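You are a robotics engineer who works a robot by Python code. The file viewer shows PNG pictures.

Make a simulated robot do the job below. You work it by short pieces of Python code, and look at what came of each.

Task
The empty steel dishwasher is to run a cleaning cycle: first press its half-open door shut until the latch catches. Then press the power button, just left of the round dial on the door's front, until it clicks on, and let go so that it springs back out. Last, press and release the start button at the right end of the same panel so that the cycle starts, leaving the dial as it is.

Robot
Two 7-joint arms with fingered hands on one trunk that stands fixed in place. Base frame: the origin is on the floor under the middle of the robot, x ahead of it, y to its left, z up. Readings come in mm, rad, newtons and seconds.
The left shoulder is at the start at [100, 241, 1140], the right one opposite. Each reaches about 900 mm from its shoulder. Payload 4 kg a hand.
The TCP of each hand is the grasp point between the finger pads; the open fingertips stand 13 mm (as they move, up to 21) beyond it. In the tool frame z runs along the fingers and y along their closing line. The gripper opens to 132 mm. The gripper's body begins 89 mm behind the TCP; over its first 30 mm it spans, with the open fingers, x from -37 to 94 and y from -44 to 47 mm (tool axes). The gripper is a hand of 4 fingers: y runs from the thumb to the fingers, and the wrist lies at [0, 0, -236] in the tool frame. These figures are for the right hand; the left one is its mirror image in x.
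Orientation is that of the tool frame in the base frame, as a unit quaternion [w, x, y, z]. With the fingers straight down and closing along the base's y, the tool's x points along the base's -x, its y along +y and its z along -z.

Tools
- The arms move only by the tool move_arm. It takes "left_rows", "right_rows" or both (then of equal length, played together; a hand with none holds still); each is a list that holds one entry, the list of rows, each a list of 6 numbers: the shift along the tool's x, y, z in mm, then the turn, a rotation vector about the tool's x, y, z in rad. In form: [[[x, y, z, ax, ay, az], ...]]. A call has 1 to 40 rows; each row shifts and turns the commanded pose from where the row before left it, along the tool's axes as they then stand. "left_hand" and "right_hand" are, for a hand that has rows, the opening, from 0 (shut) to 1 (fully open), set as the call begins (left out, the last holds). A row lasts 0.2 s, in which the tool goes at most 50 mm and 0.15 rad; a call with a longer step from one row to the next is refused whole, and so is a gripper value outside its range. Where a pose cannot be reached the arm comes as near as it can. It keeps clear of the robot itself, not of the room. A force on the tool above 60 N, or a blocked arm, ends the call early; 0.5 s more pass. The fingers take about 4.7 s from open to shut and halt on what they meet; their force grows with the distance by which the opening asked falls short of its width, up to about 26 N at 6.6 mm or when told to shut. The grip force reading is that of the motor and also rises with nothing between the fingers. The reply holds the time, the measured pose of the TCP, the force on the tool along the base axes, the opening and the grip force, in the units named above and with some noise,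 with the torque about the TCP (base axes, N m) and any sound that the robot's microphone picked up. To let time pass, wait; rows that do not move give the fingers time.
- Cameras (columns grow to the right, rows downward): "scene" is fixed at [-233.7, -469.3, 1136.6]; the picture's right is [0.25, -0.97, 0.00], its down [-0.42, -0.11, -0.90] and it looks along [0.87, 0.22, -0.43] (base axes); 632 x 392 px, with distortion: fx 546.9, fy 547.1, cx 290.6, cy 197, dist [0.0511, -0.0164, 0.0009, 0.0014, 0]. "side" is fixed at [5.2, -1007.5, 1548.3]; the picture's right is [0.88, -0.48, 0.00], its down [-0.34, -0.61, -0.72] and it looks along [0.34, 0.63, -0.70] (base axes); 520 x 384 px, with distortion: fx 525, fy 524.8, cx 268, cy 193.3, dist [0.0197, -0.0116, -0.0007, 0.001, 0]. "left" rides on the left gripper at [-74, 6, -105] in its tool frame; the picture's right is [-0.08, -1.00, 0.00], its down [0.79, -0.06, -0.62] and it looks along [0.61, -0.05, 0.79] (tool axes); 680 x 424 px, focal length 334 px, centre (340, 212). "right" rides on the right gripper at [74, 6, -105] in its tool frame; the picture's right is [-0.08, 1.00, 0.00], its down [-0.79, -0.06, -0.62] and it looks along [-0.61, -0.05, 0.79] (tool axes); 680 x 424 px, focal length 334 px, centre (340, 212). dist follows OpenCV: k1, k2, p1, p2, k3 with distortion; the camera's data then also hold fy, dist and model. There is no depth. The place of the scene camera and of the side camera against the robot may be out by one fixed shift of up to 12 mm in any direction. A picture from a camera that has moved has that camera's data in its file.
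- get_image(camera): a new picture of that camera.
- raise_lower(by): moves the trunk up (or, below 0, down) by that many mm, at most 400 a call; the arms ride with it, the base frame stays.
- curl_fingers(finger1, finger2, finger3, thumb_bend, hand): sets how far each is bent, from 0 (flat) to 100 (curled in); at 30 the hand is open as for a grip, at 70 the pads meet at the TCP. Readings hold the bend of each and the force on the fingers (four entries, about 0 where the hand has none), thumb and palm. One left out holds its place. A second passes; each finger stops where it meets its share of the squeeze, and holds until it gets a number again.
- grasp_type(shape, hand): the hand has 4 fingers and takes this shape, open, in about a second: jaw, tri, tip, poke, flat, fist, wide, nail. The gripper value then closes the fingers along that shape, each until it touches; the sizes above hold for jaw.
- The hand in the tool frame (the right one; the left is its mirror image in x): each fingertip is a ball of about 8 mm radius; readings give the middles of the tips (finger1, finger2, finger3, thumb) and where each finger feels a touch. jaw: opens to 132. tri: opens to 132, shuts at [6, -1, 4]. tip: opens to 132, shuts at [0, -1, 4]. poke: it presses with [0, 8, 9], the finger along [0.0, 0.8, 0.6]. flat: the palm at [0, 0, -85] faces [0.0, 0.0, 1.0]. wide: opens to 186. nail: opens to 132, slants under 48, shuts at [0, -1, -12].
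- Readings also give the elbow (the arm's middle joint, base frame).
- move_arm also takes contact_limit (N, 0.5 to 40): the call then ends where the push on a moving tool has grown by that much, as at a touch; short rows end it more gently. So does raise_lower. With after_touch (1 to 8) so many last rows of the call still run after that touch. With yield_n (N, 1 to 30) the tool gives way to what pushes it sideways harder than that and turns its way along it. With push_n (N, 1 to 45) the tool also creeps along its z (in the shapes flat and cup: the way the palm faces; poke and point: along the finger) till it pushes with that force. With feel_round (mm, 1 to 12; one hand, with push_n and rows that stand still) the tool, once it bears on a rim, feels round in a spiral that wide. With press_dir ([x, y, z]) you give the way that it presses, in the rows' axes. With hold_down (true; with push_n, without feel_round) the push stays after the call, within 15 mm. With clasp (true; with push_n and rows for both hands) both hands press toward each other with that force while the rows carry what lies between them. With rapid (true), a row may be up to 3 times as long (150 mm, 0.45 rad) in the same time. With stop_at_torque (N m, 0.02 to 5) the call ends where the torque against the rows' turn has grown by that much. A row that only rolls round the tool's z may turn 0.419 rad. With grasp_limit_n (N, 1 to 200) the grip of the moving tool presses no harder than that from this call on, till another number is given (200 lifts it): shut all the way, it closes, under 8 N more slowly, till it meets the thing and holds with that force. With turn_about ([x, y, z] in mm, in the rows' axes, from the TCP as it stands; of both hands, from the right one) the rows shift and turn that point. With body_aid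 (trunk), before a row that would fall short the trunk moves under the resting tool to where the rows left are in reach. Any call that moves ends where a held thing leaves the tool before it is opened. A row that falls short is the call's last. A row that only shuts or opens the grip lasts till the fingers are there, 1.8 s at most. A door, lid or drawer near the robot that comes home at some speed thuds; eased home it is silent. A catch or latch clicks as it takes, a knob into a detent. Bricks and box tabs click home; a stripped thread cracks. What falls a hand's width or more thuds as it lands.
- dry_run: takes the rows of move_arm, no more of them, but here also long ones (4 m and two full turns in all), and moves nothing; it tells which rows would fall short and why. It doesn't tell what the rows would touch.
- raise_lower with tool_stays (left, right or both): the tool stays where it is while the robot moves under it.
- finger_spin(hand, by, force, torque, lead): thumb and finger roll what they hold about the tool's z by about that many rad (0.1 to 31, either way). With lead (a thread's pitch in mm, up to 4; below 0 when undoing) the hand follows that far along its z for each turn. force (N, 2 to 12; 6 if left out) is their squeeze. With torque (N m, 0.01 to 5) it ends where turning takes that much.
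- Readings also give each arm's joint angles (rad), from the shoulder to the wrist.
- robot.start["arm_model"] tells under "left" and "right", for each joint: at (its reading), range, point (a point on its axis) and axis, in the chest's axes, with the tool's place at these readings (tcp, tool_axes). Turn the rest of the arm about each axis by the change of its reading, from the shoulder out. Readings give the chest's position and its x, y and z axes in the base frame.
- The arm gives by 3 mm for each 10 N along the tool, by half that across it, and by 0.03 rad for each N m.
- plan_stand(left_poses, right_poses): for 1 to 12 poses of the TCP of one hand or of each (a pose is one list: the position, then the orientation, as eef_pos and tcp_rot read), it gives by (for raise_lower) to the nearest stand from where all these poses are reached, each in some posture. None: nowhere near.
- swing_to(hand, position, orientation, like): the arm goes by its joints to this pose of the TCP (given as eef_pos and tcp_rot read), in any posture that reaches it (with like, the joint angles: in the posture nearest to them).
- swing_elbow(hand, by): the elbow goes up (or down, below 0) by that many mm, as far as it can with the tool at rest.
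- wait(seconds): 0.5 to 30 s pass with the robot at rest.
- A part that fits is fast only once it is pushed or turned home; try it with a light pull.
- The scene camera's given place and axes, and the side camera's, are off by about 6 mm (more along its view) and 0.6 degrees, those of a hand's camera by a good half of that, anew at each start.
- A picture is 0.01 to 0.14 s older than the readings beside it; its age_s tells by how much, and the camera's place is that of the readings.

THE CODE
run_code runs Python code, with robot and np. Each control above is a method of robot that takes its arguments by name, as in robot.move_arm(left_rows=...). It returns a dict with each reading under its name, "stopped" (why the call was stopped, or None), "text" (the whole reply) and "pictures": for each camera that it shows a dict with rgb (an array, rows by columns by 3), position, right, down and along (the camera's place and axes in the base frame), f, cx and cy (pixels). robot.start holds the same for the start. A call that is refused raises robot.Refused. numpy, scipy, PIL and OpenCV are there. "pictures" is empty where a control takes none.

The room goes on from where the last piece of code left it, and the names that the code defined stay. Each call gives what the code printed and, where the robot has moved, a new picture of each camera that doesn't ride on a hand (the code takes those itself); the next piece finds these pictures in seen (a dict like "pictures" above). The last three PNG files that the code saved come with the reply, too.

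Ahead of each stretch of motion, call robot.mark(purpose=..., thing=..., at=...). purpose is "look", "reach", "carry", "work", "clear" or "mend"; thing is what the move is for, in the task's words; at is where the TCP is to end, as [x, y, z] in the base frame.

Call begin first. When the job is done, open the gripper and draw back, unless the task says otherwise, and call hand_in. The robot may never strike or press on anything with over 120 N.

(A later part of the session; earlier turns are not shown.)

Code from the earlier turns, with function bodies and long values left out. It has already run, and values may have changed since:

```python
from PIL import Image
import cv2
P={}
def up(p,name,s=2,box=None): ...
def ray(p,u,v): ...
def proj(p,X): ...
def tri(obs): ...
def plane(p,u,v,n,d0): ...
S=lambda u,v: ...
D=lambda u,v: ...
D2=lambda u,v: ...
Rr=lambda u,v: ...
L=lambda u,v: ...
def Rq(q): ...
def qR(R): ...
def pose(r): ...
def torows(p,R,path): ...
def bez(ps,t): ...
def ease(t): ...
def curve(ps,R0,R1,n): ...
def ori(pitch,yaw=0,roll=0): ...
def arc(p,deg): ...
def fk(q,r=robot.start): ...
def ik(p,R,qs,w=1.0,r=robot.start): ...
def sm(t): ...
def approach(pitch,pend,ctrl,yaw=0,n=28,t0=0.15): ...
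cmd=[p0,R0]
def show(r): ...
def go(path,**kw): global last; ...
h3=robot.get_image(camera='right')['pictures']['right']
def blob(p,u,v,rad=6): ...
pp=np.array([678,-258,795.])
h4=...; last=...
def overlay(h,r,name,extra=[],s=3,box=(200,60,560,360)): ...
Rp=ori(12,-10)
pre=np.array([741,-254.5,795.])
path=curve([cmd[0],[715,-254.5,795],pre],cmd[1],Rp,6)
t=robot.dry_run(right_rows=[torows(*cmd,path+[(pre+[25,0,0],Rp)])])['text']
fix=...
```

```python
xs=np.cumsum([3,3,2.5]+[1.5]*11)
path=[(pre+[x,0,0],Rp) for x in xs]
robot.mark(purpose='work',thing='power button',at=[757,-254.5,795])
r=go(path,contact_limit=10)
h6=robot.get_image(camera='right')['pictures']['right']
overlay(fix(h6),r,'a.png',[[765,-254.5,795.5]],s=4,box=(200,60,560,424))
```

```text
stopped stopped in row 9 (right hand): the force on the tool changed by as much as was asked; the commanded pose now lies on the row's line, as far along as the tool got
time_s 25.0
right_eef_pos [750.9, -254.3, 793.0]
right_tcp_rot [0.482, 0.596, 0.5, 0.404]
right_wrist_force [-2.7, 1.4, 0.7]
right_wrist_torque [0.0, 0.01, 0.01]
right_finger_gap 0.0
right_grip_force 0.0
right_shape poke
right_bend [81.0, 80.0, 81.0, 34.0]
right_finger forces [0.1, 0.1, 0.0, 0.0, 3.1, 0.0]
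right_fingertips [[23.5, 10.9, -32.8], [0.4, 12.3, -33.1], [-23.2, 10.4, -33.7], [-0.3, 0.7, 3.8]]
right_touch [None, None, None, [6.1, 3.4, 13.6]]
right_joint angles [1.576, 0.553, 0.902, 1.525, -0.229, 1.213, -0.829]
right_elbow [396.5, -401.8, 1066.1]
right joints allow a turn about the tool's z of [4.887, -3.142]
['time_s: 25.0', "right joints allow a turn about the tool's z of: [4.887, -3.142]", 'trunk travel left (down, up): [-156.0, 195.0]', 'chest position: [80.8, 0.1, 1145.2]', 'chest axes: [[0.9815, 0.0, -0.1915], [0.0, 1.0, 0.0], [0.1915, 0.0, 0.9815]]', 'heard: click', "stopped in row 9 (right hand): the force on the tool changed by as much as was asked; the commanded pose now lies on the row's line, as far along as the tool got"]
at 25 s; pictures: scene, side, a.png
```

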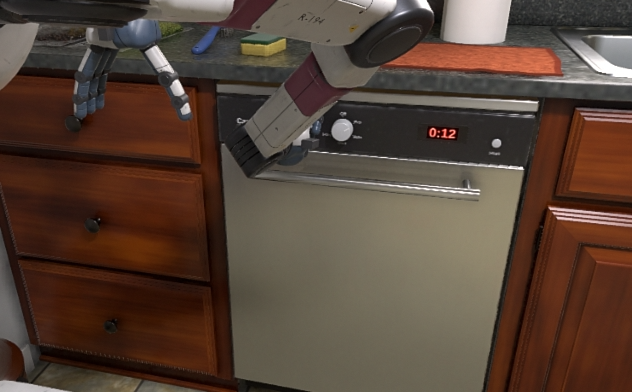

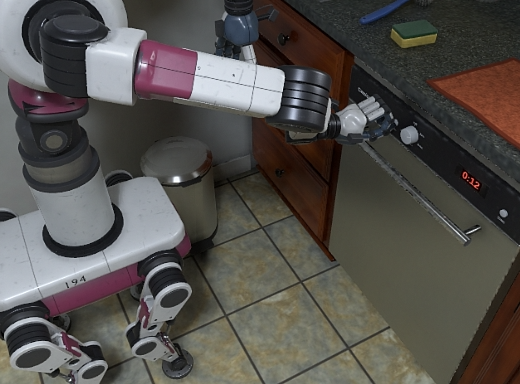

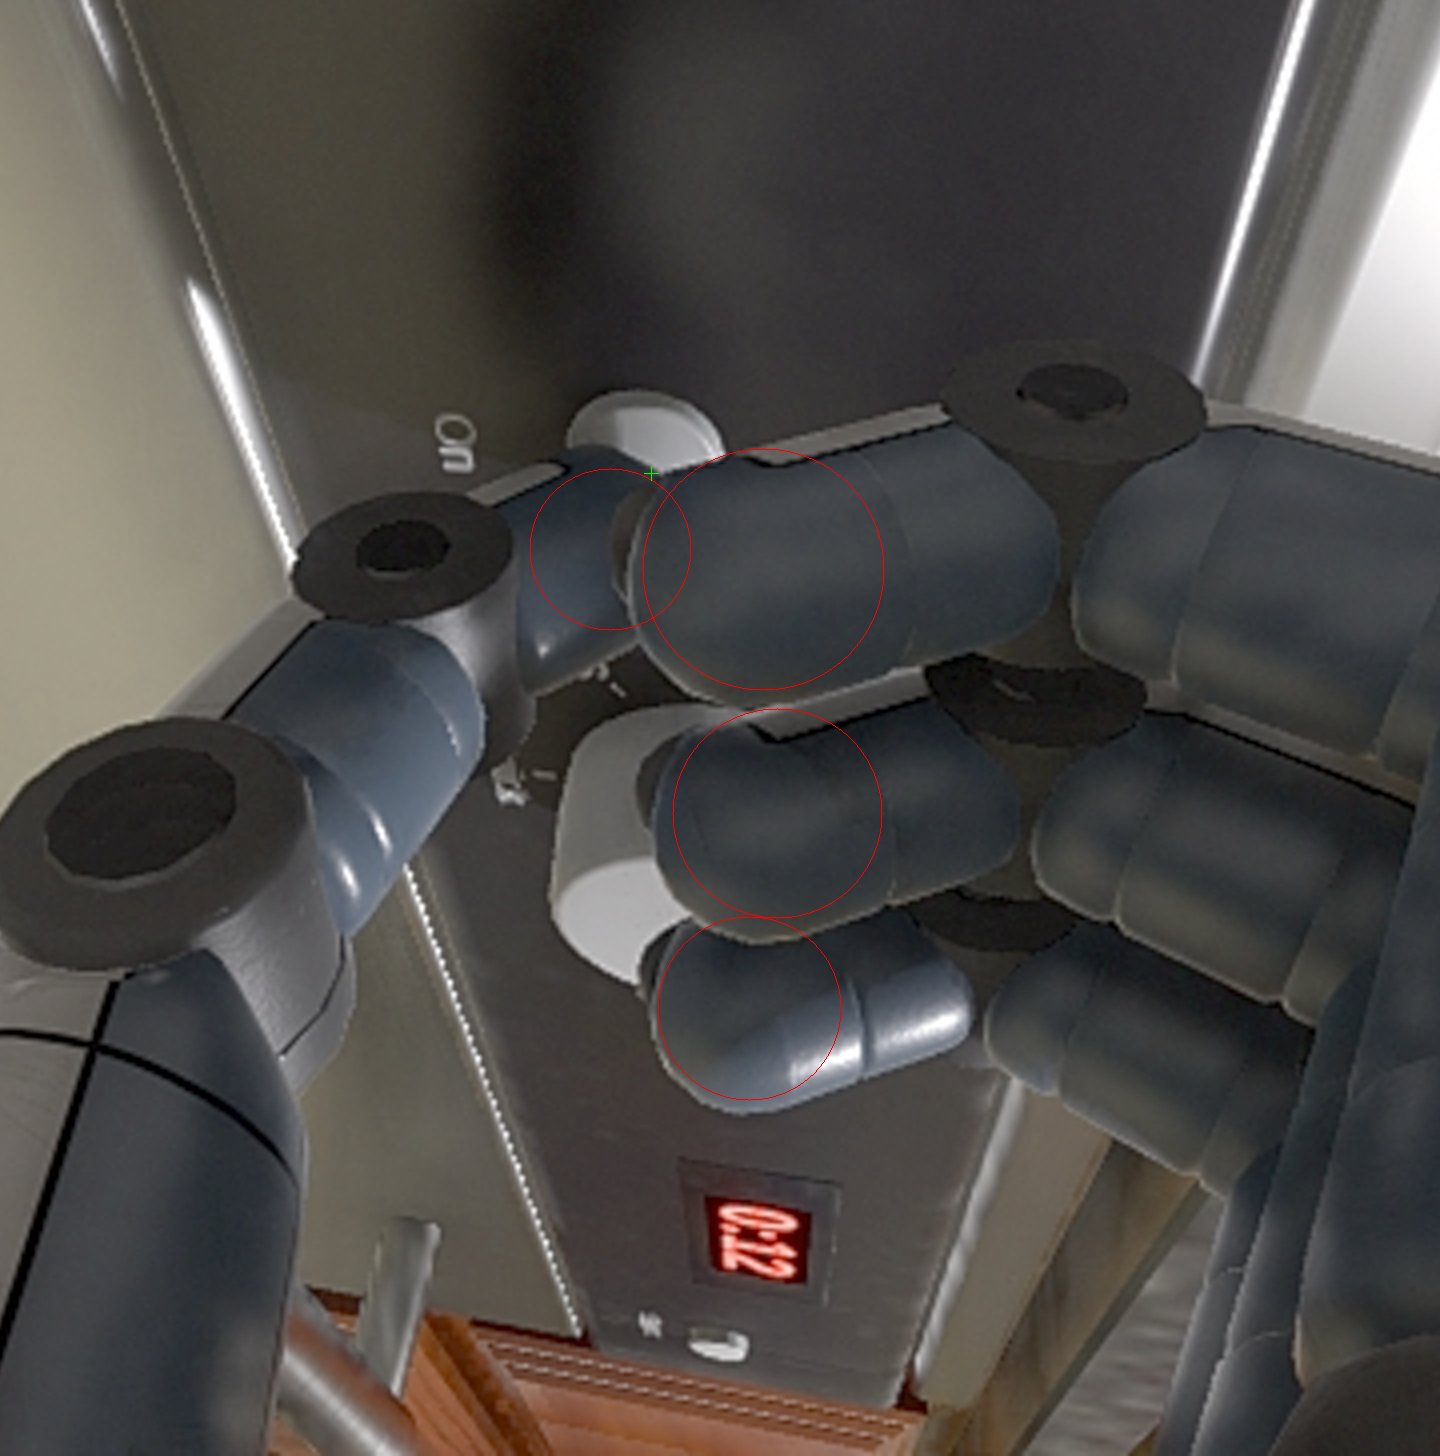

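```python
pre2=np.array([736,-593.5,795.])
path=curve([cmd[0],[680,-254,795],[670,-260,795],[680,-590,795],[700,-593.5,795],pre2],cmd[1],Rp,18)
print(np.array([p for p,R in path]).round())
t=robot.dry_run(right_rows=[torows(*cmd,path+[(pre2+[28,0,0],Rp)])])['text'];print(t)
if t.startswith('every row'):
    robot.mark(purpose='reach',thing='start button',at=pre2.tolist())
    r=go(path)
    h7=robot.get_image(camera='right')['pictures']['right']
    overlay(fix(h7),r,'a.png',[[765,-593.5,795.5]],s=4)
    s7=robot.get_image(camera='side')['pictures']['side'];up(s7,'b.png',8,(330,60,520,250))
```

```text
[[ 740. -254.  793.]
 [ 728. -256.  794.]
 [ 716. -260.  794.]
 [ 706. -269.  794.]
 [ 697. -285.  794.]
 [ 690. -309.  795.]
 [ 686. -342.  795.]
 [ 684. -381.  795.]
 [ 684. -425.  795.]
 [ 686. -468.  795.]
 [ 690. -507.  795.]
 [ 696. -539.  795.]
 [ 702. -564.  795.]
 [ 709. -580.  795.]
 [ 717. -588.  795.]
 [ 724. -592.  795.]
 [ 730. -593.  795.]
 [ 736. -594.  795.]]
every row is in reach
right fingertips at the last pose, as now bent (base frame): [[739.0, -566.0, 814.0], [735.0, -589.0, 815.0], [731.0, -612.0, 814.0], [768.0, -595.0, 797.0]]
stopped None
time_s 29.0
right_eef_pos [736.2, -594.9, 796.6]
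right_tcp_rot [0.482, 0.596, 0.5, 0.404]
right_wrist_force [0.3, -0.2, 0.0]
right_wrist_torque [-0.03, -0.03, 0.01]
right_finger_gap 0.0
right_grip_force 0.1
right_shape poke
right_bend [81.0, 80.0, 81.0, 35.0]
right_finger forces [0.1, 0.0, 0.0, 0.0, 0.0, 0.0]
right_fingertips [[23.5, 10.9, -32.8], [0.4, 12.3, -33.1], [-23.2, 10.4, -33.7], [-0.3, 0.1, 3.4]]
right_joint angles [1.587, 0.976, 0.742, 1.098, -0.923, 0.689, -0.11]
right_elbow [302.1, -510.9, 1082.0]
right joints allow a turn about the tool's z of [3.316, -5.061]
['time_s: 29.0', "right joints allow a turn about the tool's z of: [3.316, -5.061]", 'trunk travel left (down, up): [-156.0, 195.0]', 'chest position: [79.1, 0.1, 1145.1]', 'chest axes: [[0.9817, -0.0001, -0.1906], [0.0001, 1.0, 0.0], [0.1906, 0.0, 0.9817]]']
at 29 s; pictures: scene, side, a.png, b.png
```

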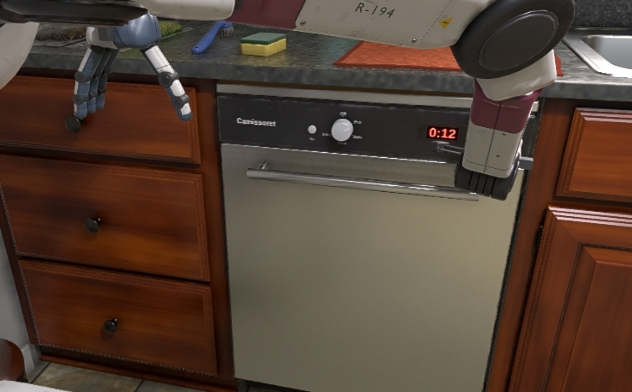

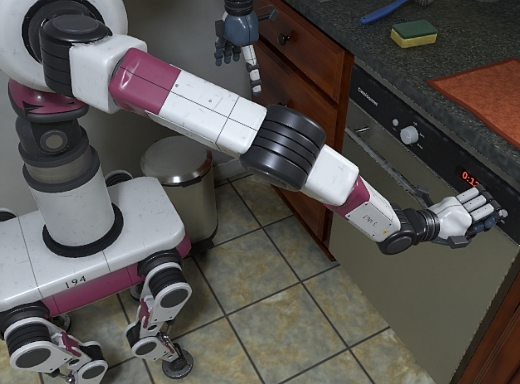

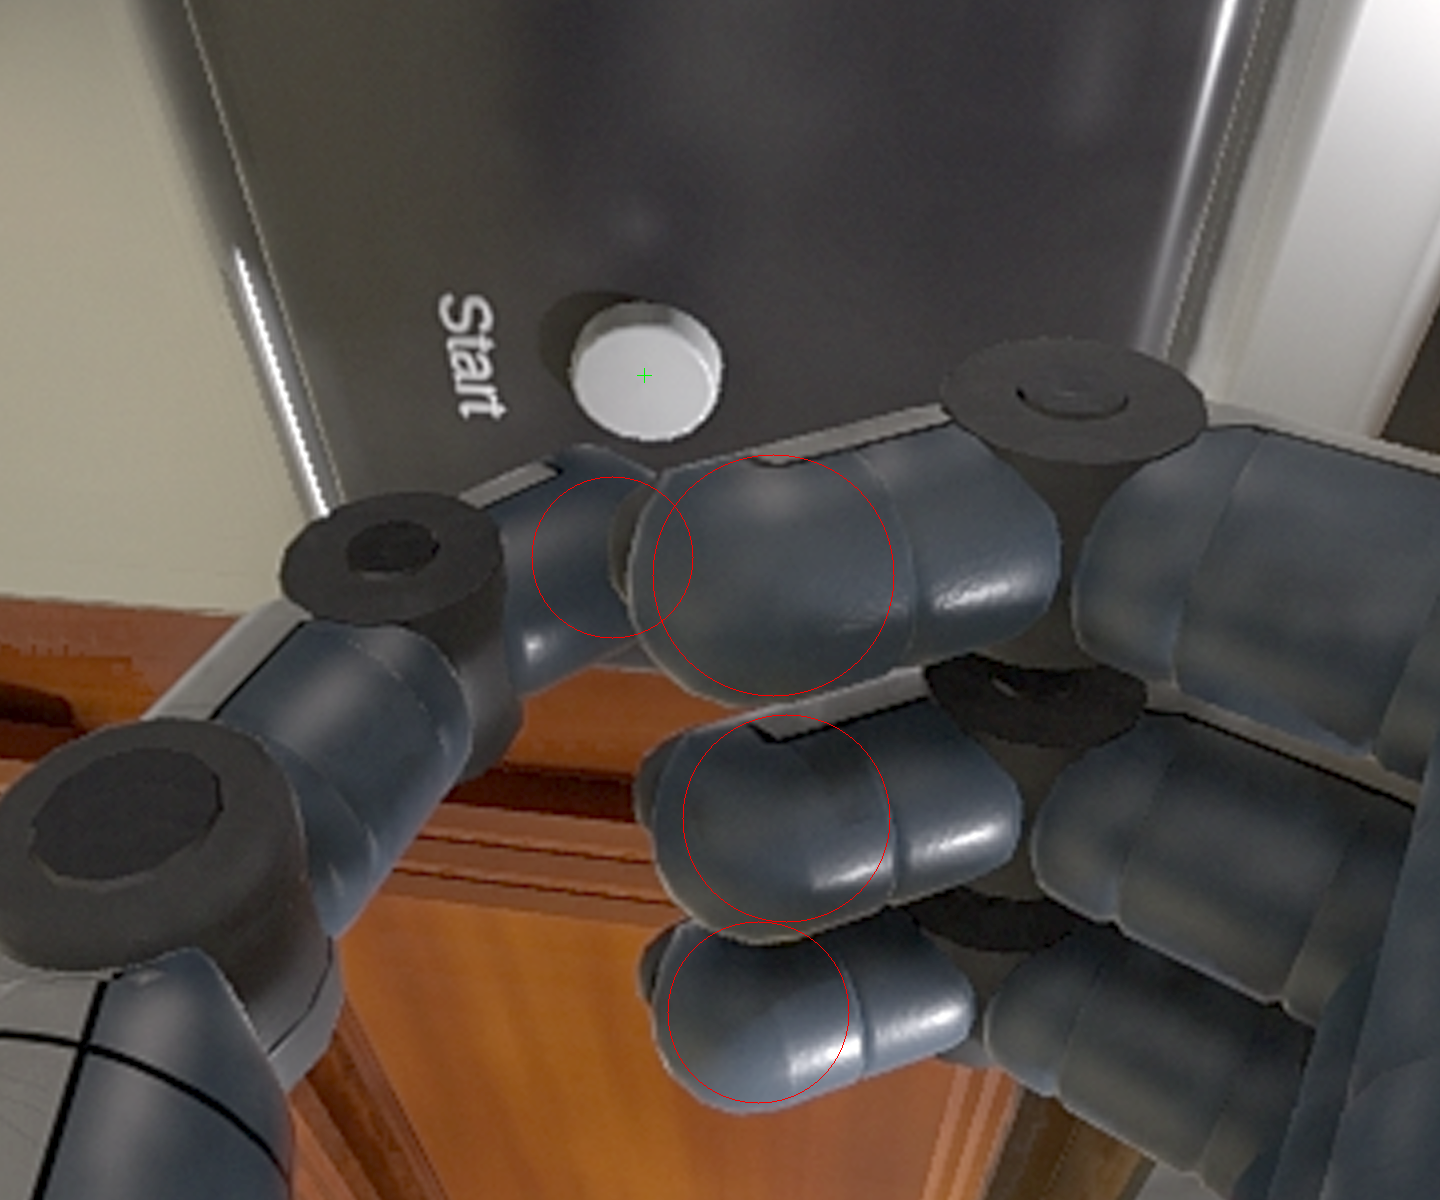

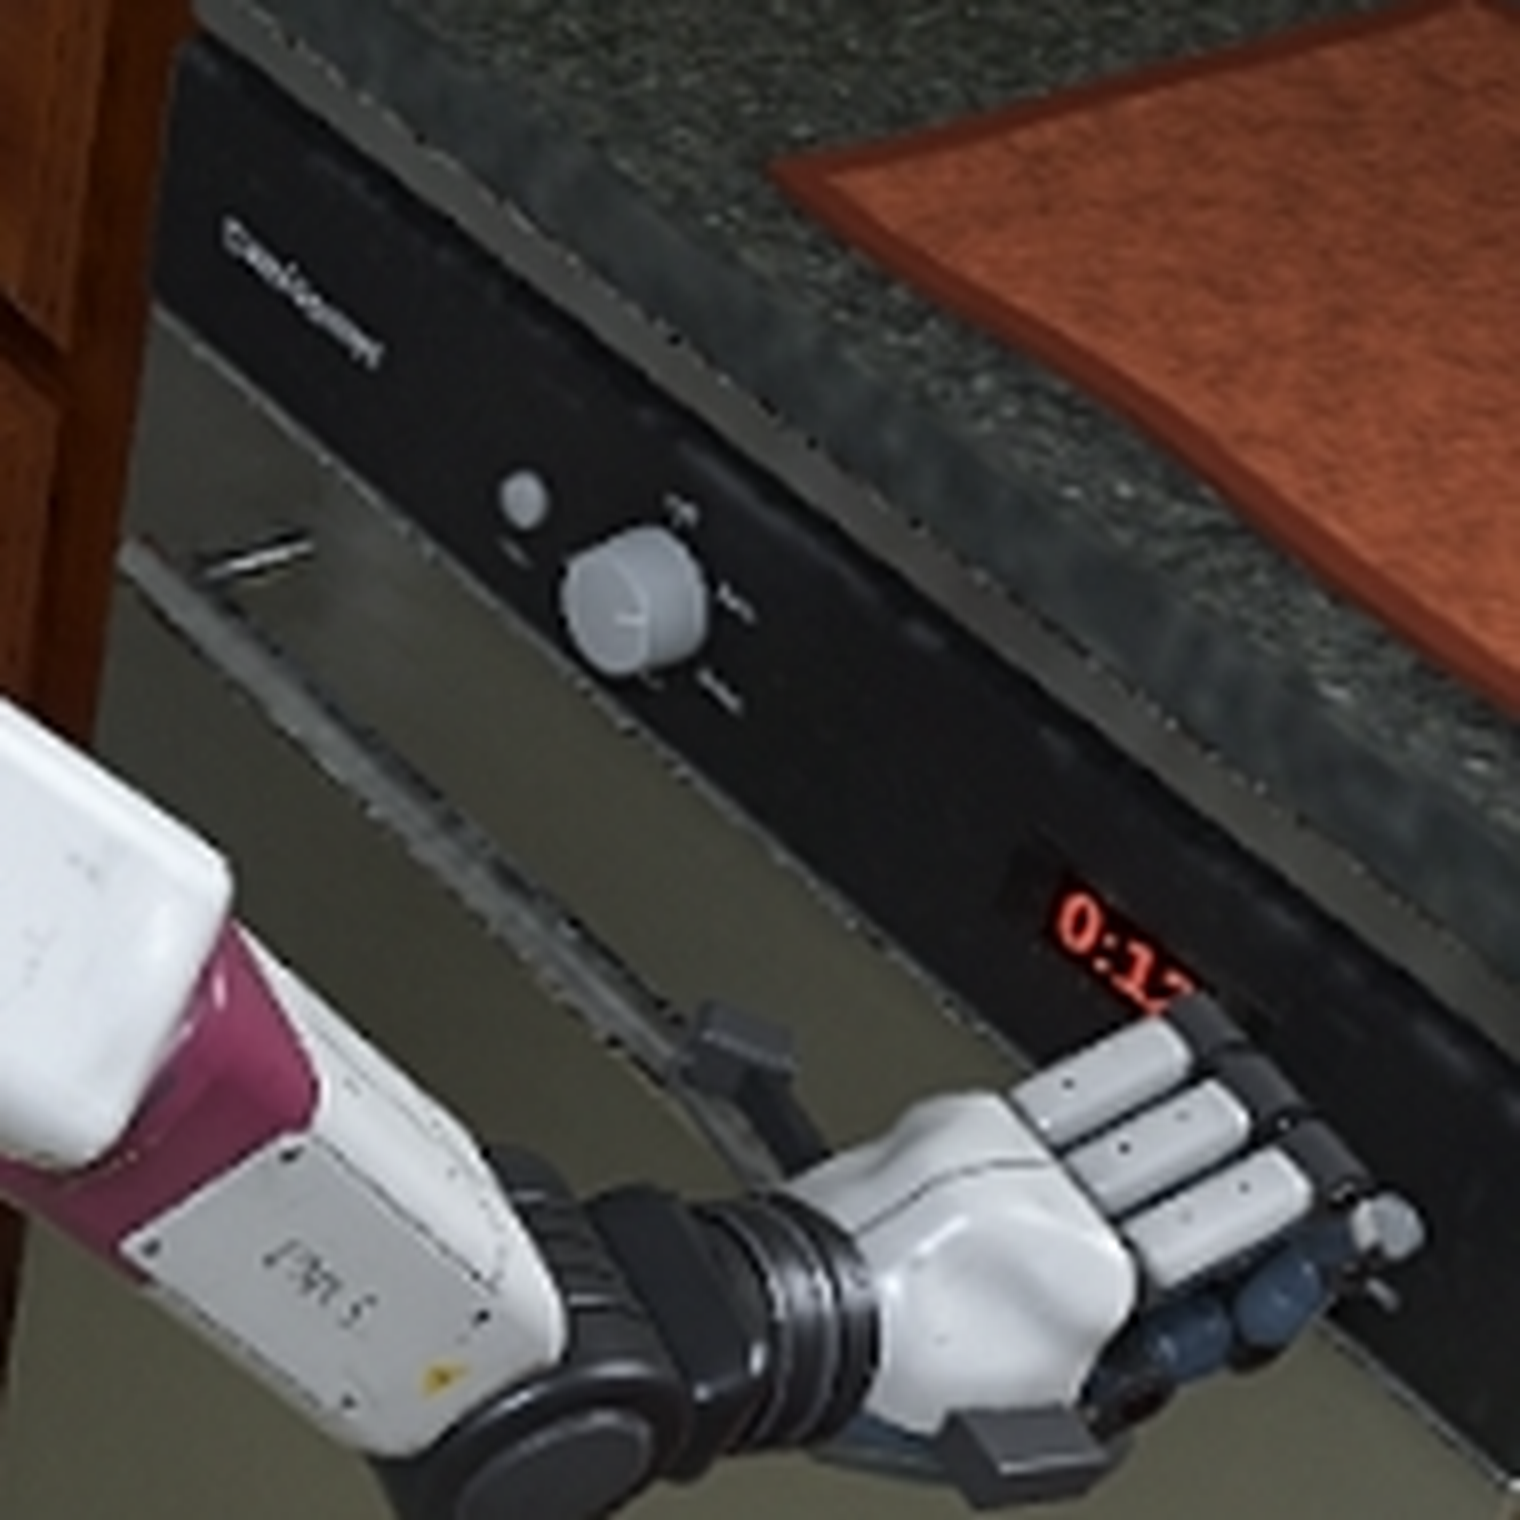

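```python
xs=np.cumsum([4,4,3,2]+[1.5]*10)
path=[(pre2+[x,min(1,x/8)*1.0,-min(1,x/8)*1.0],Rp) for x in xs]
robot.mark(purpose='work',thing='start button',at=[754,-594,795])
r=go(path,contact_limit=10)
h8=robot.get_image(camera='right')['pictures']['right']
overlay(fix(h8),r,'a.png',[[765,-594.5,795.5]],s=3)
```

```text
stopped stopped in row 10 (right hand): the force on the tool changed by as much as was asked; the commanded pose now lies on the row's line, as far along as the tool got
time_s 31.5
right_eef_pos [750.8, -593.0, 794.1]
right_tcp_rot [0.482, 0.595, 0.499, 0.405]
right_wrist_force [-1.8, -0.4, 1.0]
right_wrist_torque [-0.04, -0.01, 0.04]
right_finger_gap 0.0
right_grip_force 0.1
right_shape poke
right_bend [81.0, 80.0, 81.0, 34.0]
right_finger forces [0.0, 0.0, 0.0, 0.1, 2.4, 0.0]
right_fingertips [[23.5, 10.9, -32.8], [0.4, 12.3, -33.1], [-23.2, 10.4, -33.7], [0.4, 1.0, 4.6]]
right_touch [None, None, None, [5.8, 3.8, 14.2]]
right_joint angles [1.566, 0.929, 0.744, 1.023, -0.927, 0.668, -0.066]
right_elbow [311.6, -504.5, 1072.0]
right joints allow a turn about the tool's z of [3.316, -4.887]
['time_s: 31.5', "right joints allow a turn about the tool's z of: [3.316, -4.887]", 'trunk travel left (down, up): [-156.0, 195.0]', 'chest position: [78.7, 0.2, 1145.2]', 'chest axes: [[0.9818, 0.0, -0.19], [0.0, 1.0, 0.0], [0.19, 0.0001, 0.9818]]', 'heard: click', "stopped in row 10 (right hand): the force on the tool changed by as much as was asked; the commanded pose now lies on the row's line, as far along as the tool got"]
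at 32 s; pictures: scene, side, a.png
```

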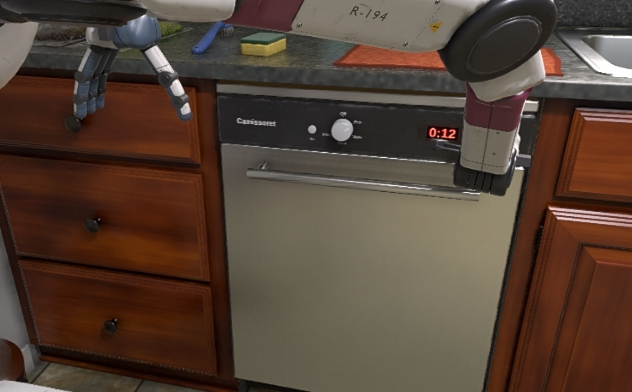

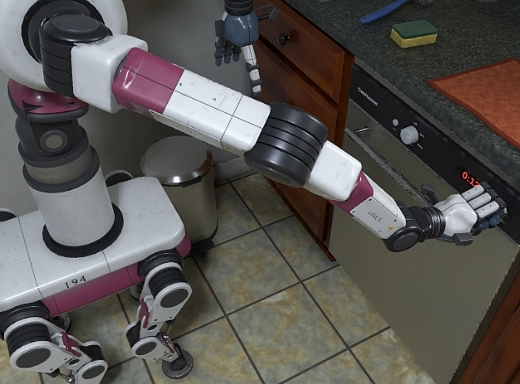

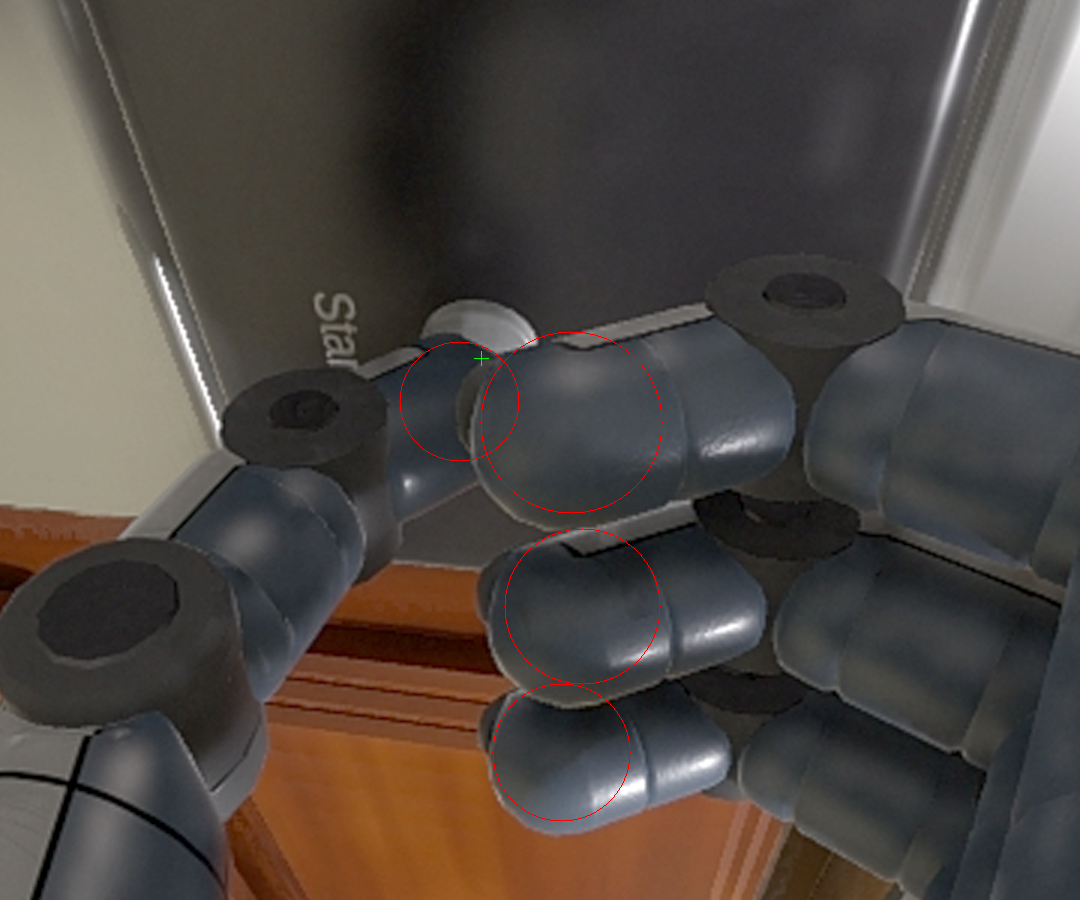

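```python
pe=np.array([600,-600,795.])
path=curve([cmd[0],pe],cmd[1],cmd[1],8)
t=robot.dry_run(right_rows=[torows(*cmd,path)])['text'];print(t)
if t.startswith('every row'):
    robot.mark(purpose='clear',thing='start button',at=pe.tolist())
    r=go(path)
    h9=robot.get_image(camera='right')['pictures']['right'];up(h9,'right.png',2)
    s9=robot.get_image(camera='side')['pictures']['side'];up(s9,'b.png',8,(330,60,520,250))
    c9=robot.get_image(camera='scene')['pictures']['scene'];up(c9,'a.png',6,(210,80,540,210))
```

```text
every row is in reach
right fingertips at the last pose, as now bent (base frame): [[576.0, -572.0, 813.0], [572.0, -595.0, 814.0], [568.0, -617.0, 813.0], [605.0, -601.0, 795.0]]
stopped None
time_s 35.6
right_eef_pos [601.5, -599.8, 795.1]
right_tcp_rot [0.485, 0.595, 0.497, 0.405]
right_wrist_force [0.7, -0.8, 0.1]
right_wrist_torque [0.05, -0.03, -0.02]
right_finger_gap 0.0
right_grip_force 0.1
right_shape poke
right_bend [81.0, 80.0, 81.0, 34.0]
right_finger forces [0.0, 0.0, 0.1, 0.0, 0.0, 0.0]
right_fingertips [[23.5, 10.9, -32.8], [0.4, 12.3, -33.1], [-23.2, 10.4, -33.7], [0.0, -0.1, 3.5]]
right_joint angles [1.705, 1.314, 0.618, 1.548, -1.018, 0.866, -0.284]
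right_elbow [199.8, -567.9, 1112.0]
right joints allow a turn about the tool's z of [3.316, -5.236]
['time_s: 35.6', "right joints allow a turn about the tool's z of: [3.316, -5.236]", 'trunk travel left (down, up): [-156.0, 195.0]', 'chest position: [79.1, 0.1, 1145.1]', 'chest axes: [[0.9817, 0.0, -0.1905], [0.0, 1.0, 0.0], [0.1905, 0.0, 0.9817]]']
at 37 s; pictures: scene, side, right.png, b.png, a.png
```

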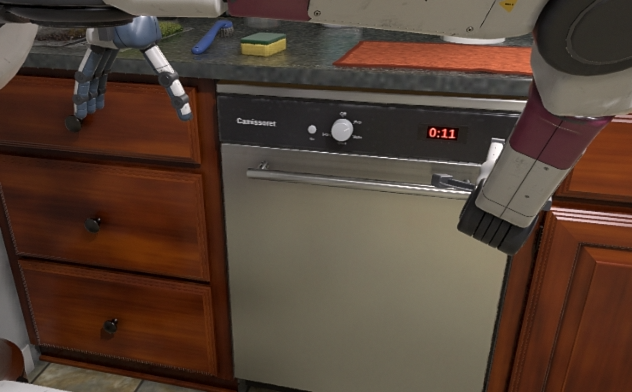

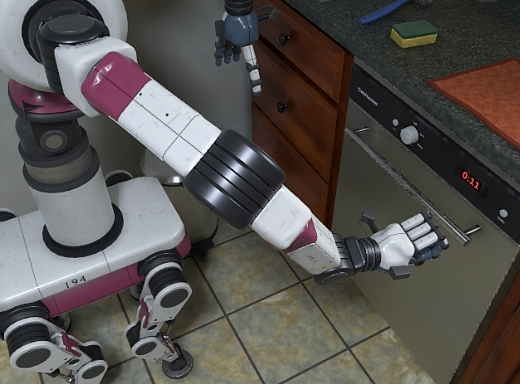

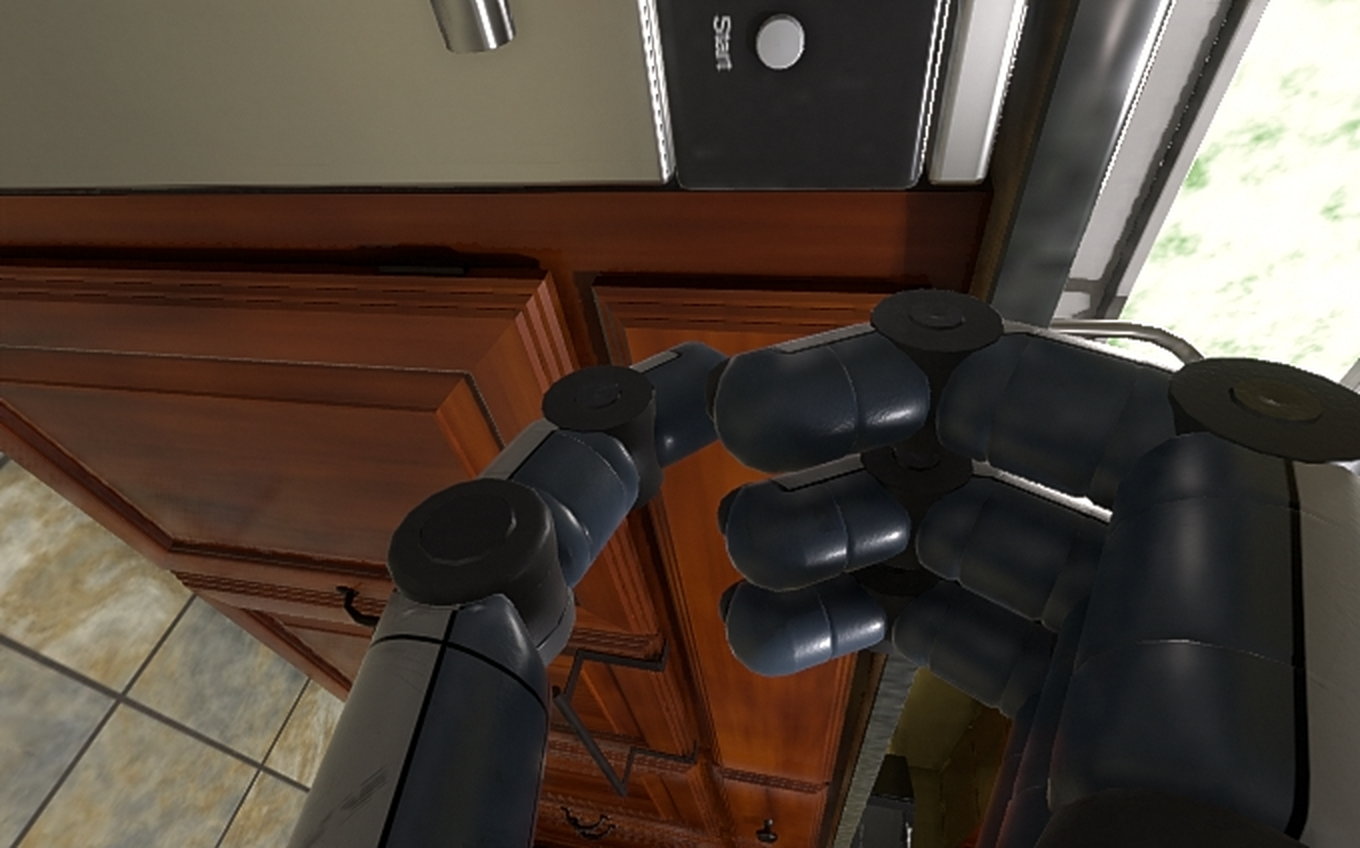

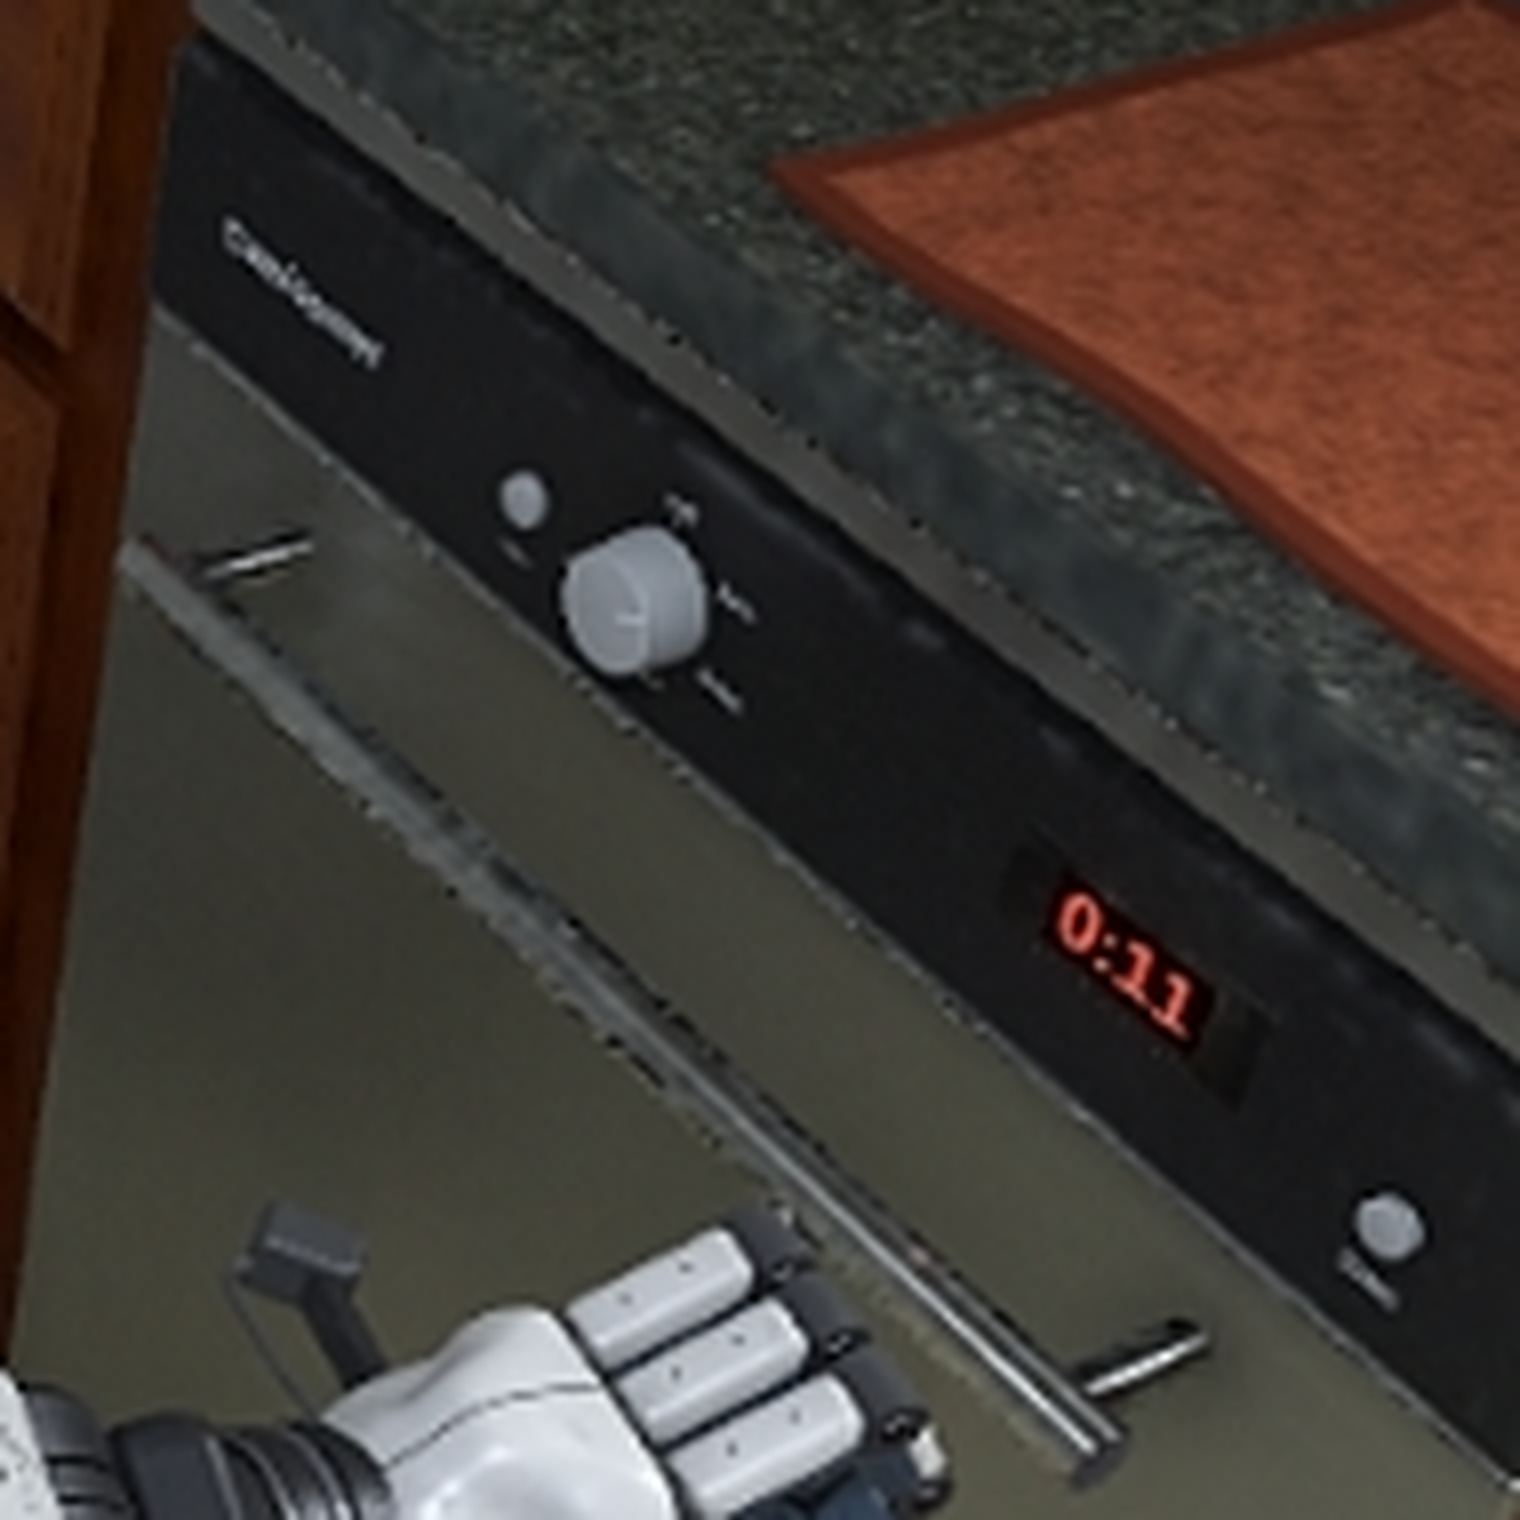

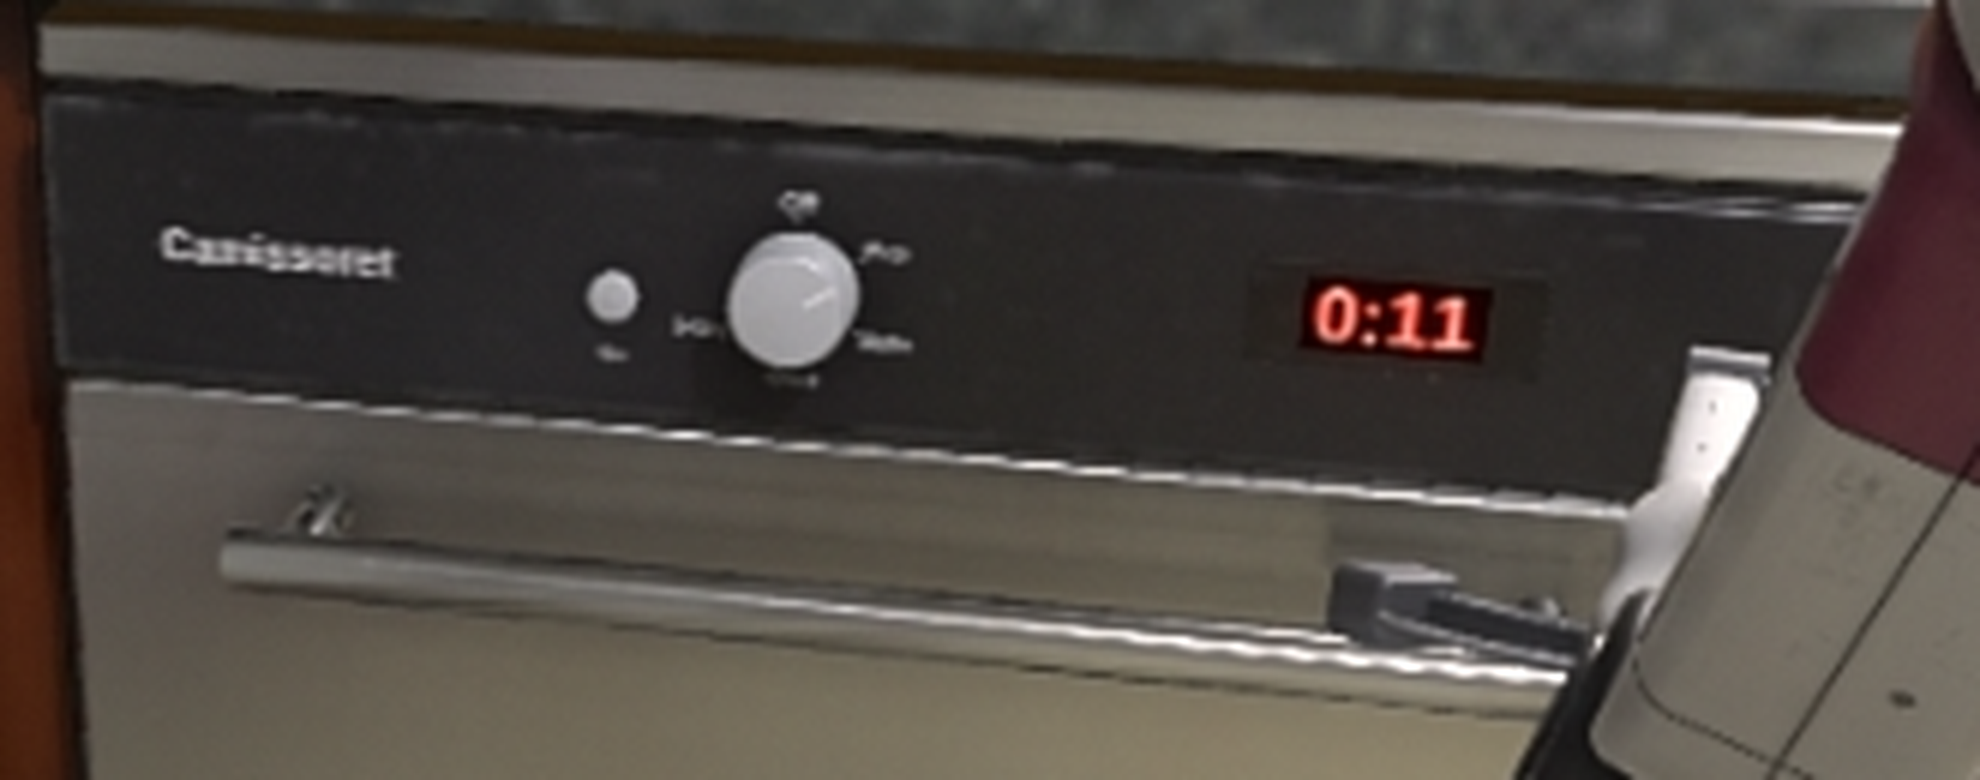

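```python
robot.mark(purpose='clear',thing='start button',at=pe.tolist())
r=robot.grasp_type(shape='jaw',hand='right');show(r)
```

```text
stopped None
time_s 37.9
right_eef_pos [601.8, -599.6, 795.1]
right_tcp_rot [0.484, 0.595, 0.498, 0.405]
right_wrist_force [-0.2, -0.2, 0.3]
right_wrist_torque [-0.01, -0.02, 0.02]
right_finger_gap 129.9
right_grip_force 0.1
right_shape jaw
right_bend [32.0, 33.0, 33.0, 31.0]
right_finger forces [0.0, 0.0, 0.1, 0.0, 0.0, 0.0]
right_fingertips [[22.7, 70.2, 6.1], [0.0, 68.9, 5.7], [-23.2, 69.1, 6.3], [-0.1, -69.8, 6.3]]
right_joint angles [1.705, 1.314, 0.618, 1.546, -1.018, 0.866, -0.283]
right_elbow [204.1, -569.8, 1111.5]
['time_s: 37.9', 'trunk travel left (down, up): [-156.0, 195.0]', 'chest position: [79.0, 0.1, 1145.1]', 'chest axes: [[0.9817, 0.0, -0.1904], [0.0, 1.0, 0.0], [0.1904, 0.0, 0.9817]]']
at 38 s; pictures: scene, side
```

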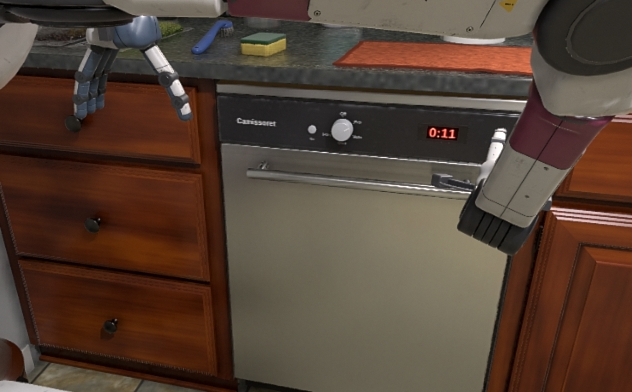

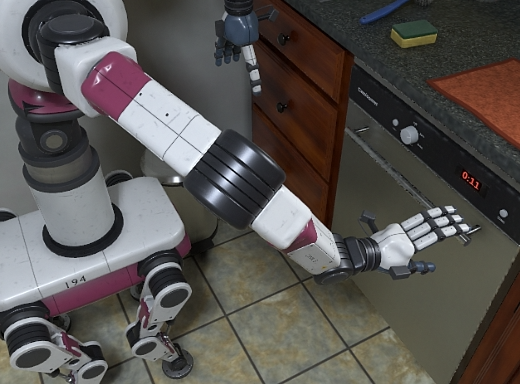

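Request:
hand_in()

```text
Handed in.
```

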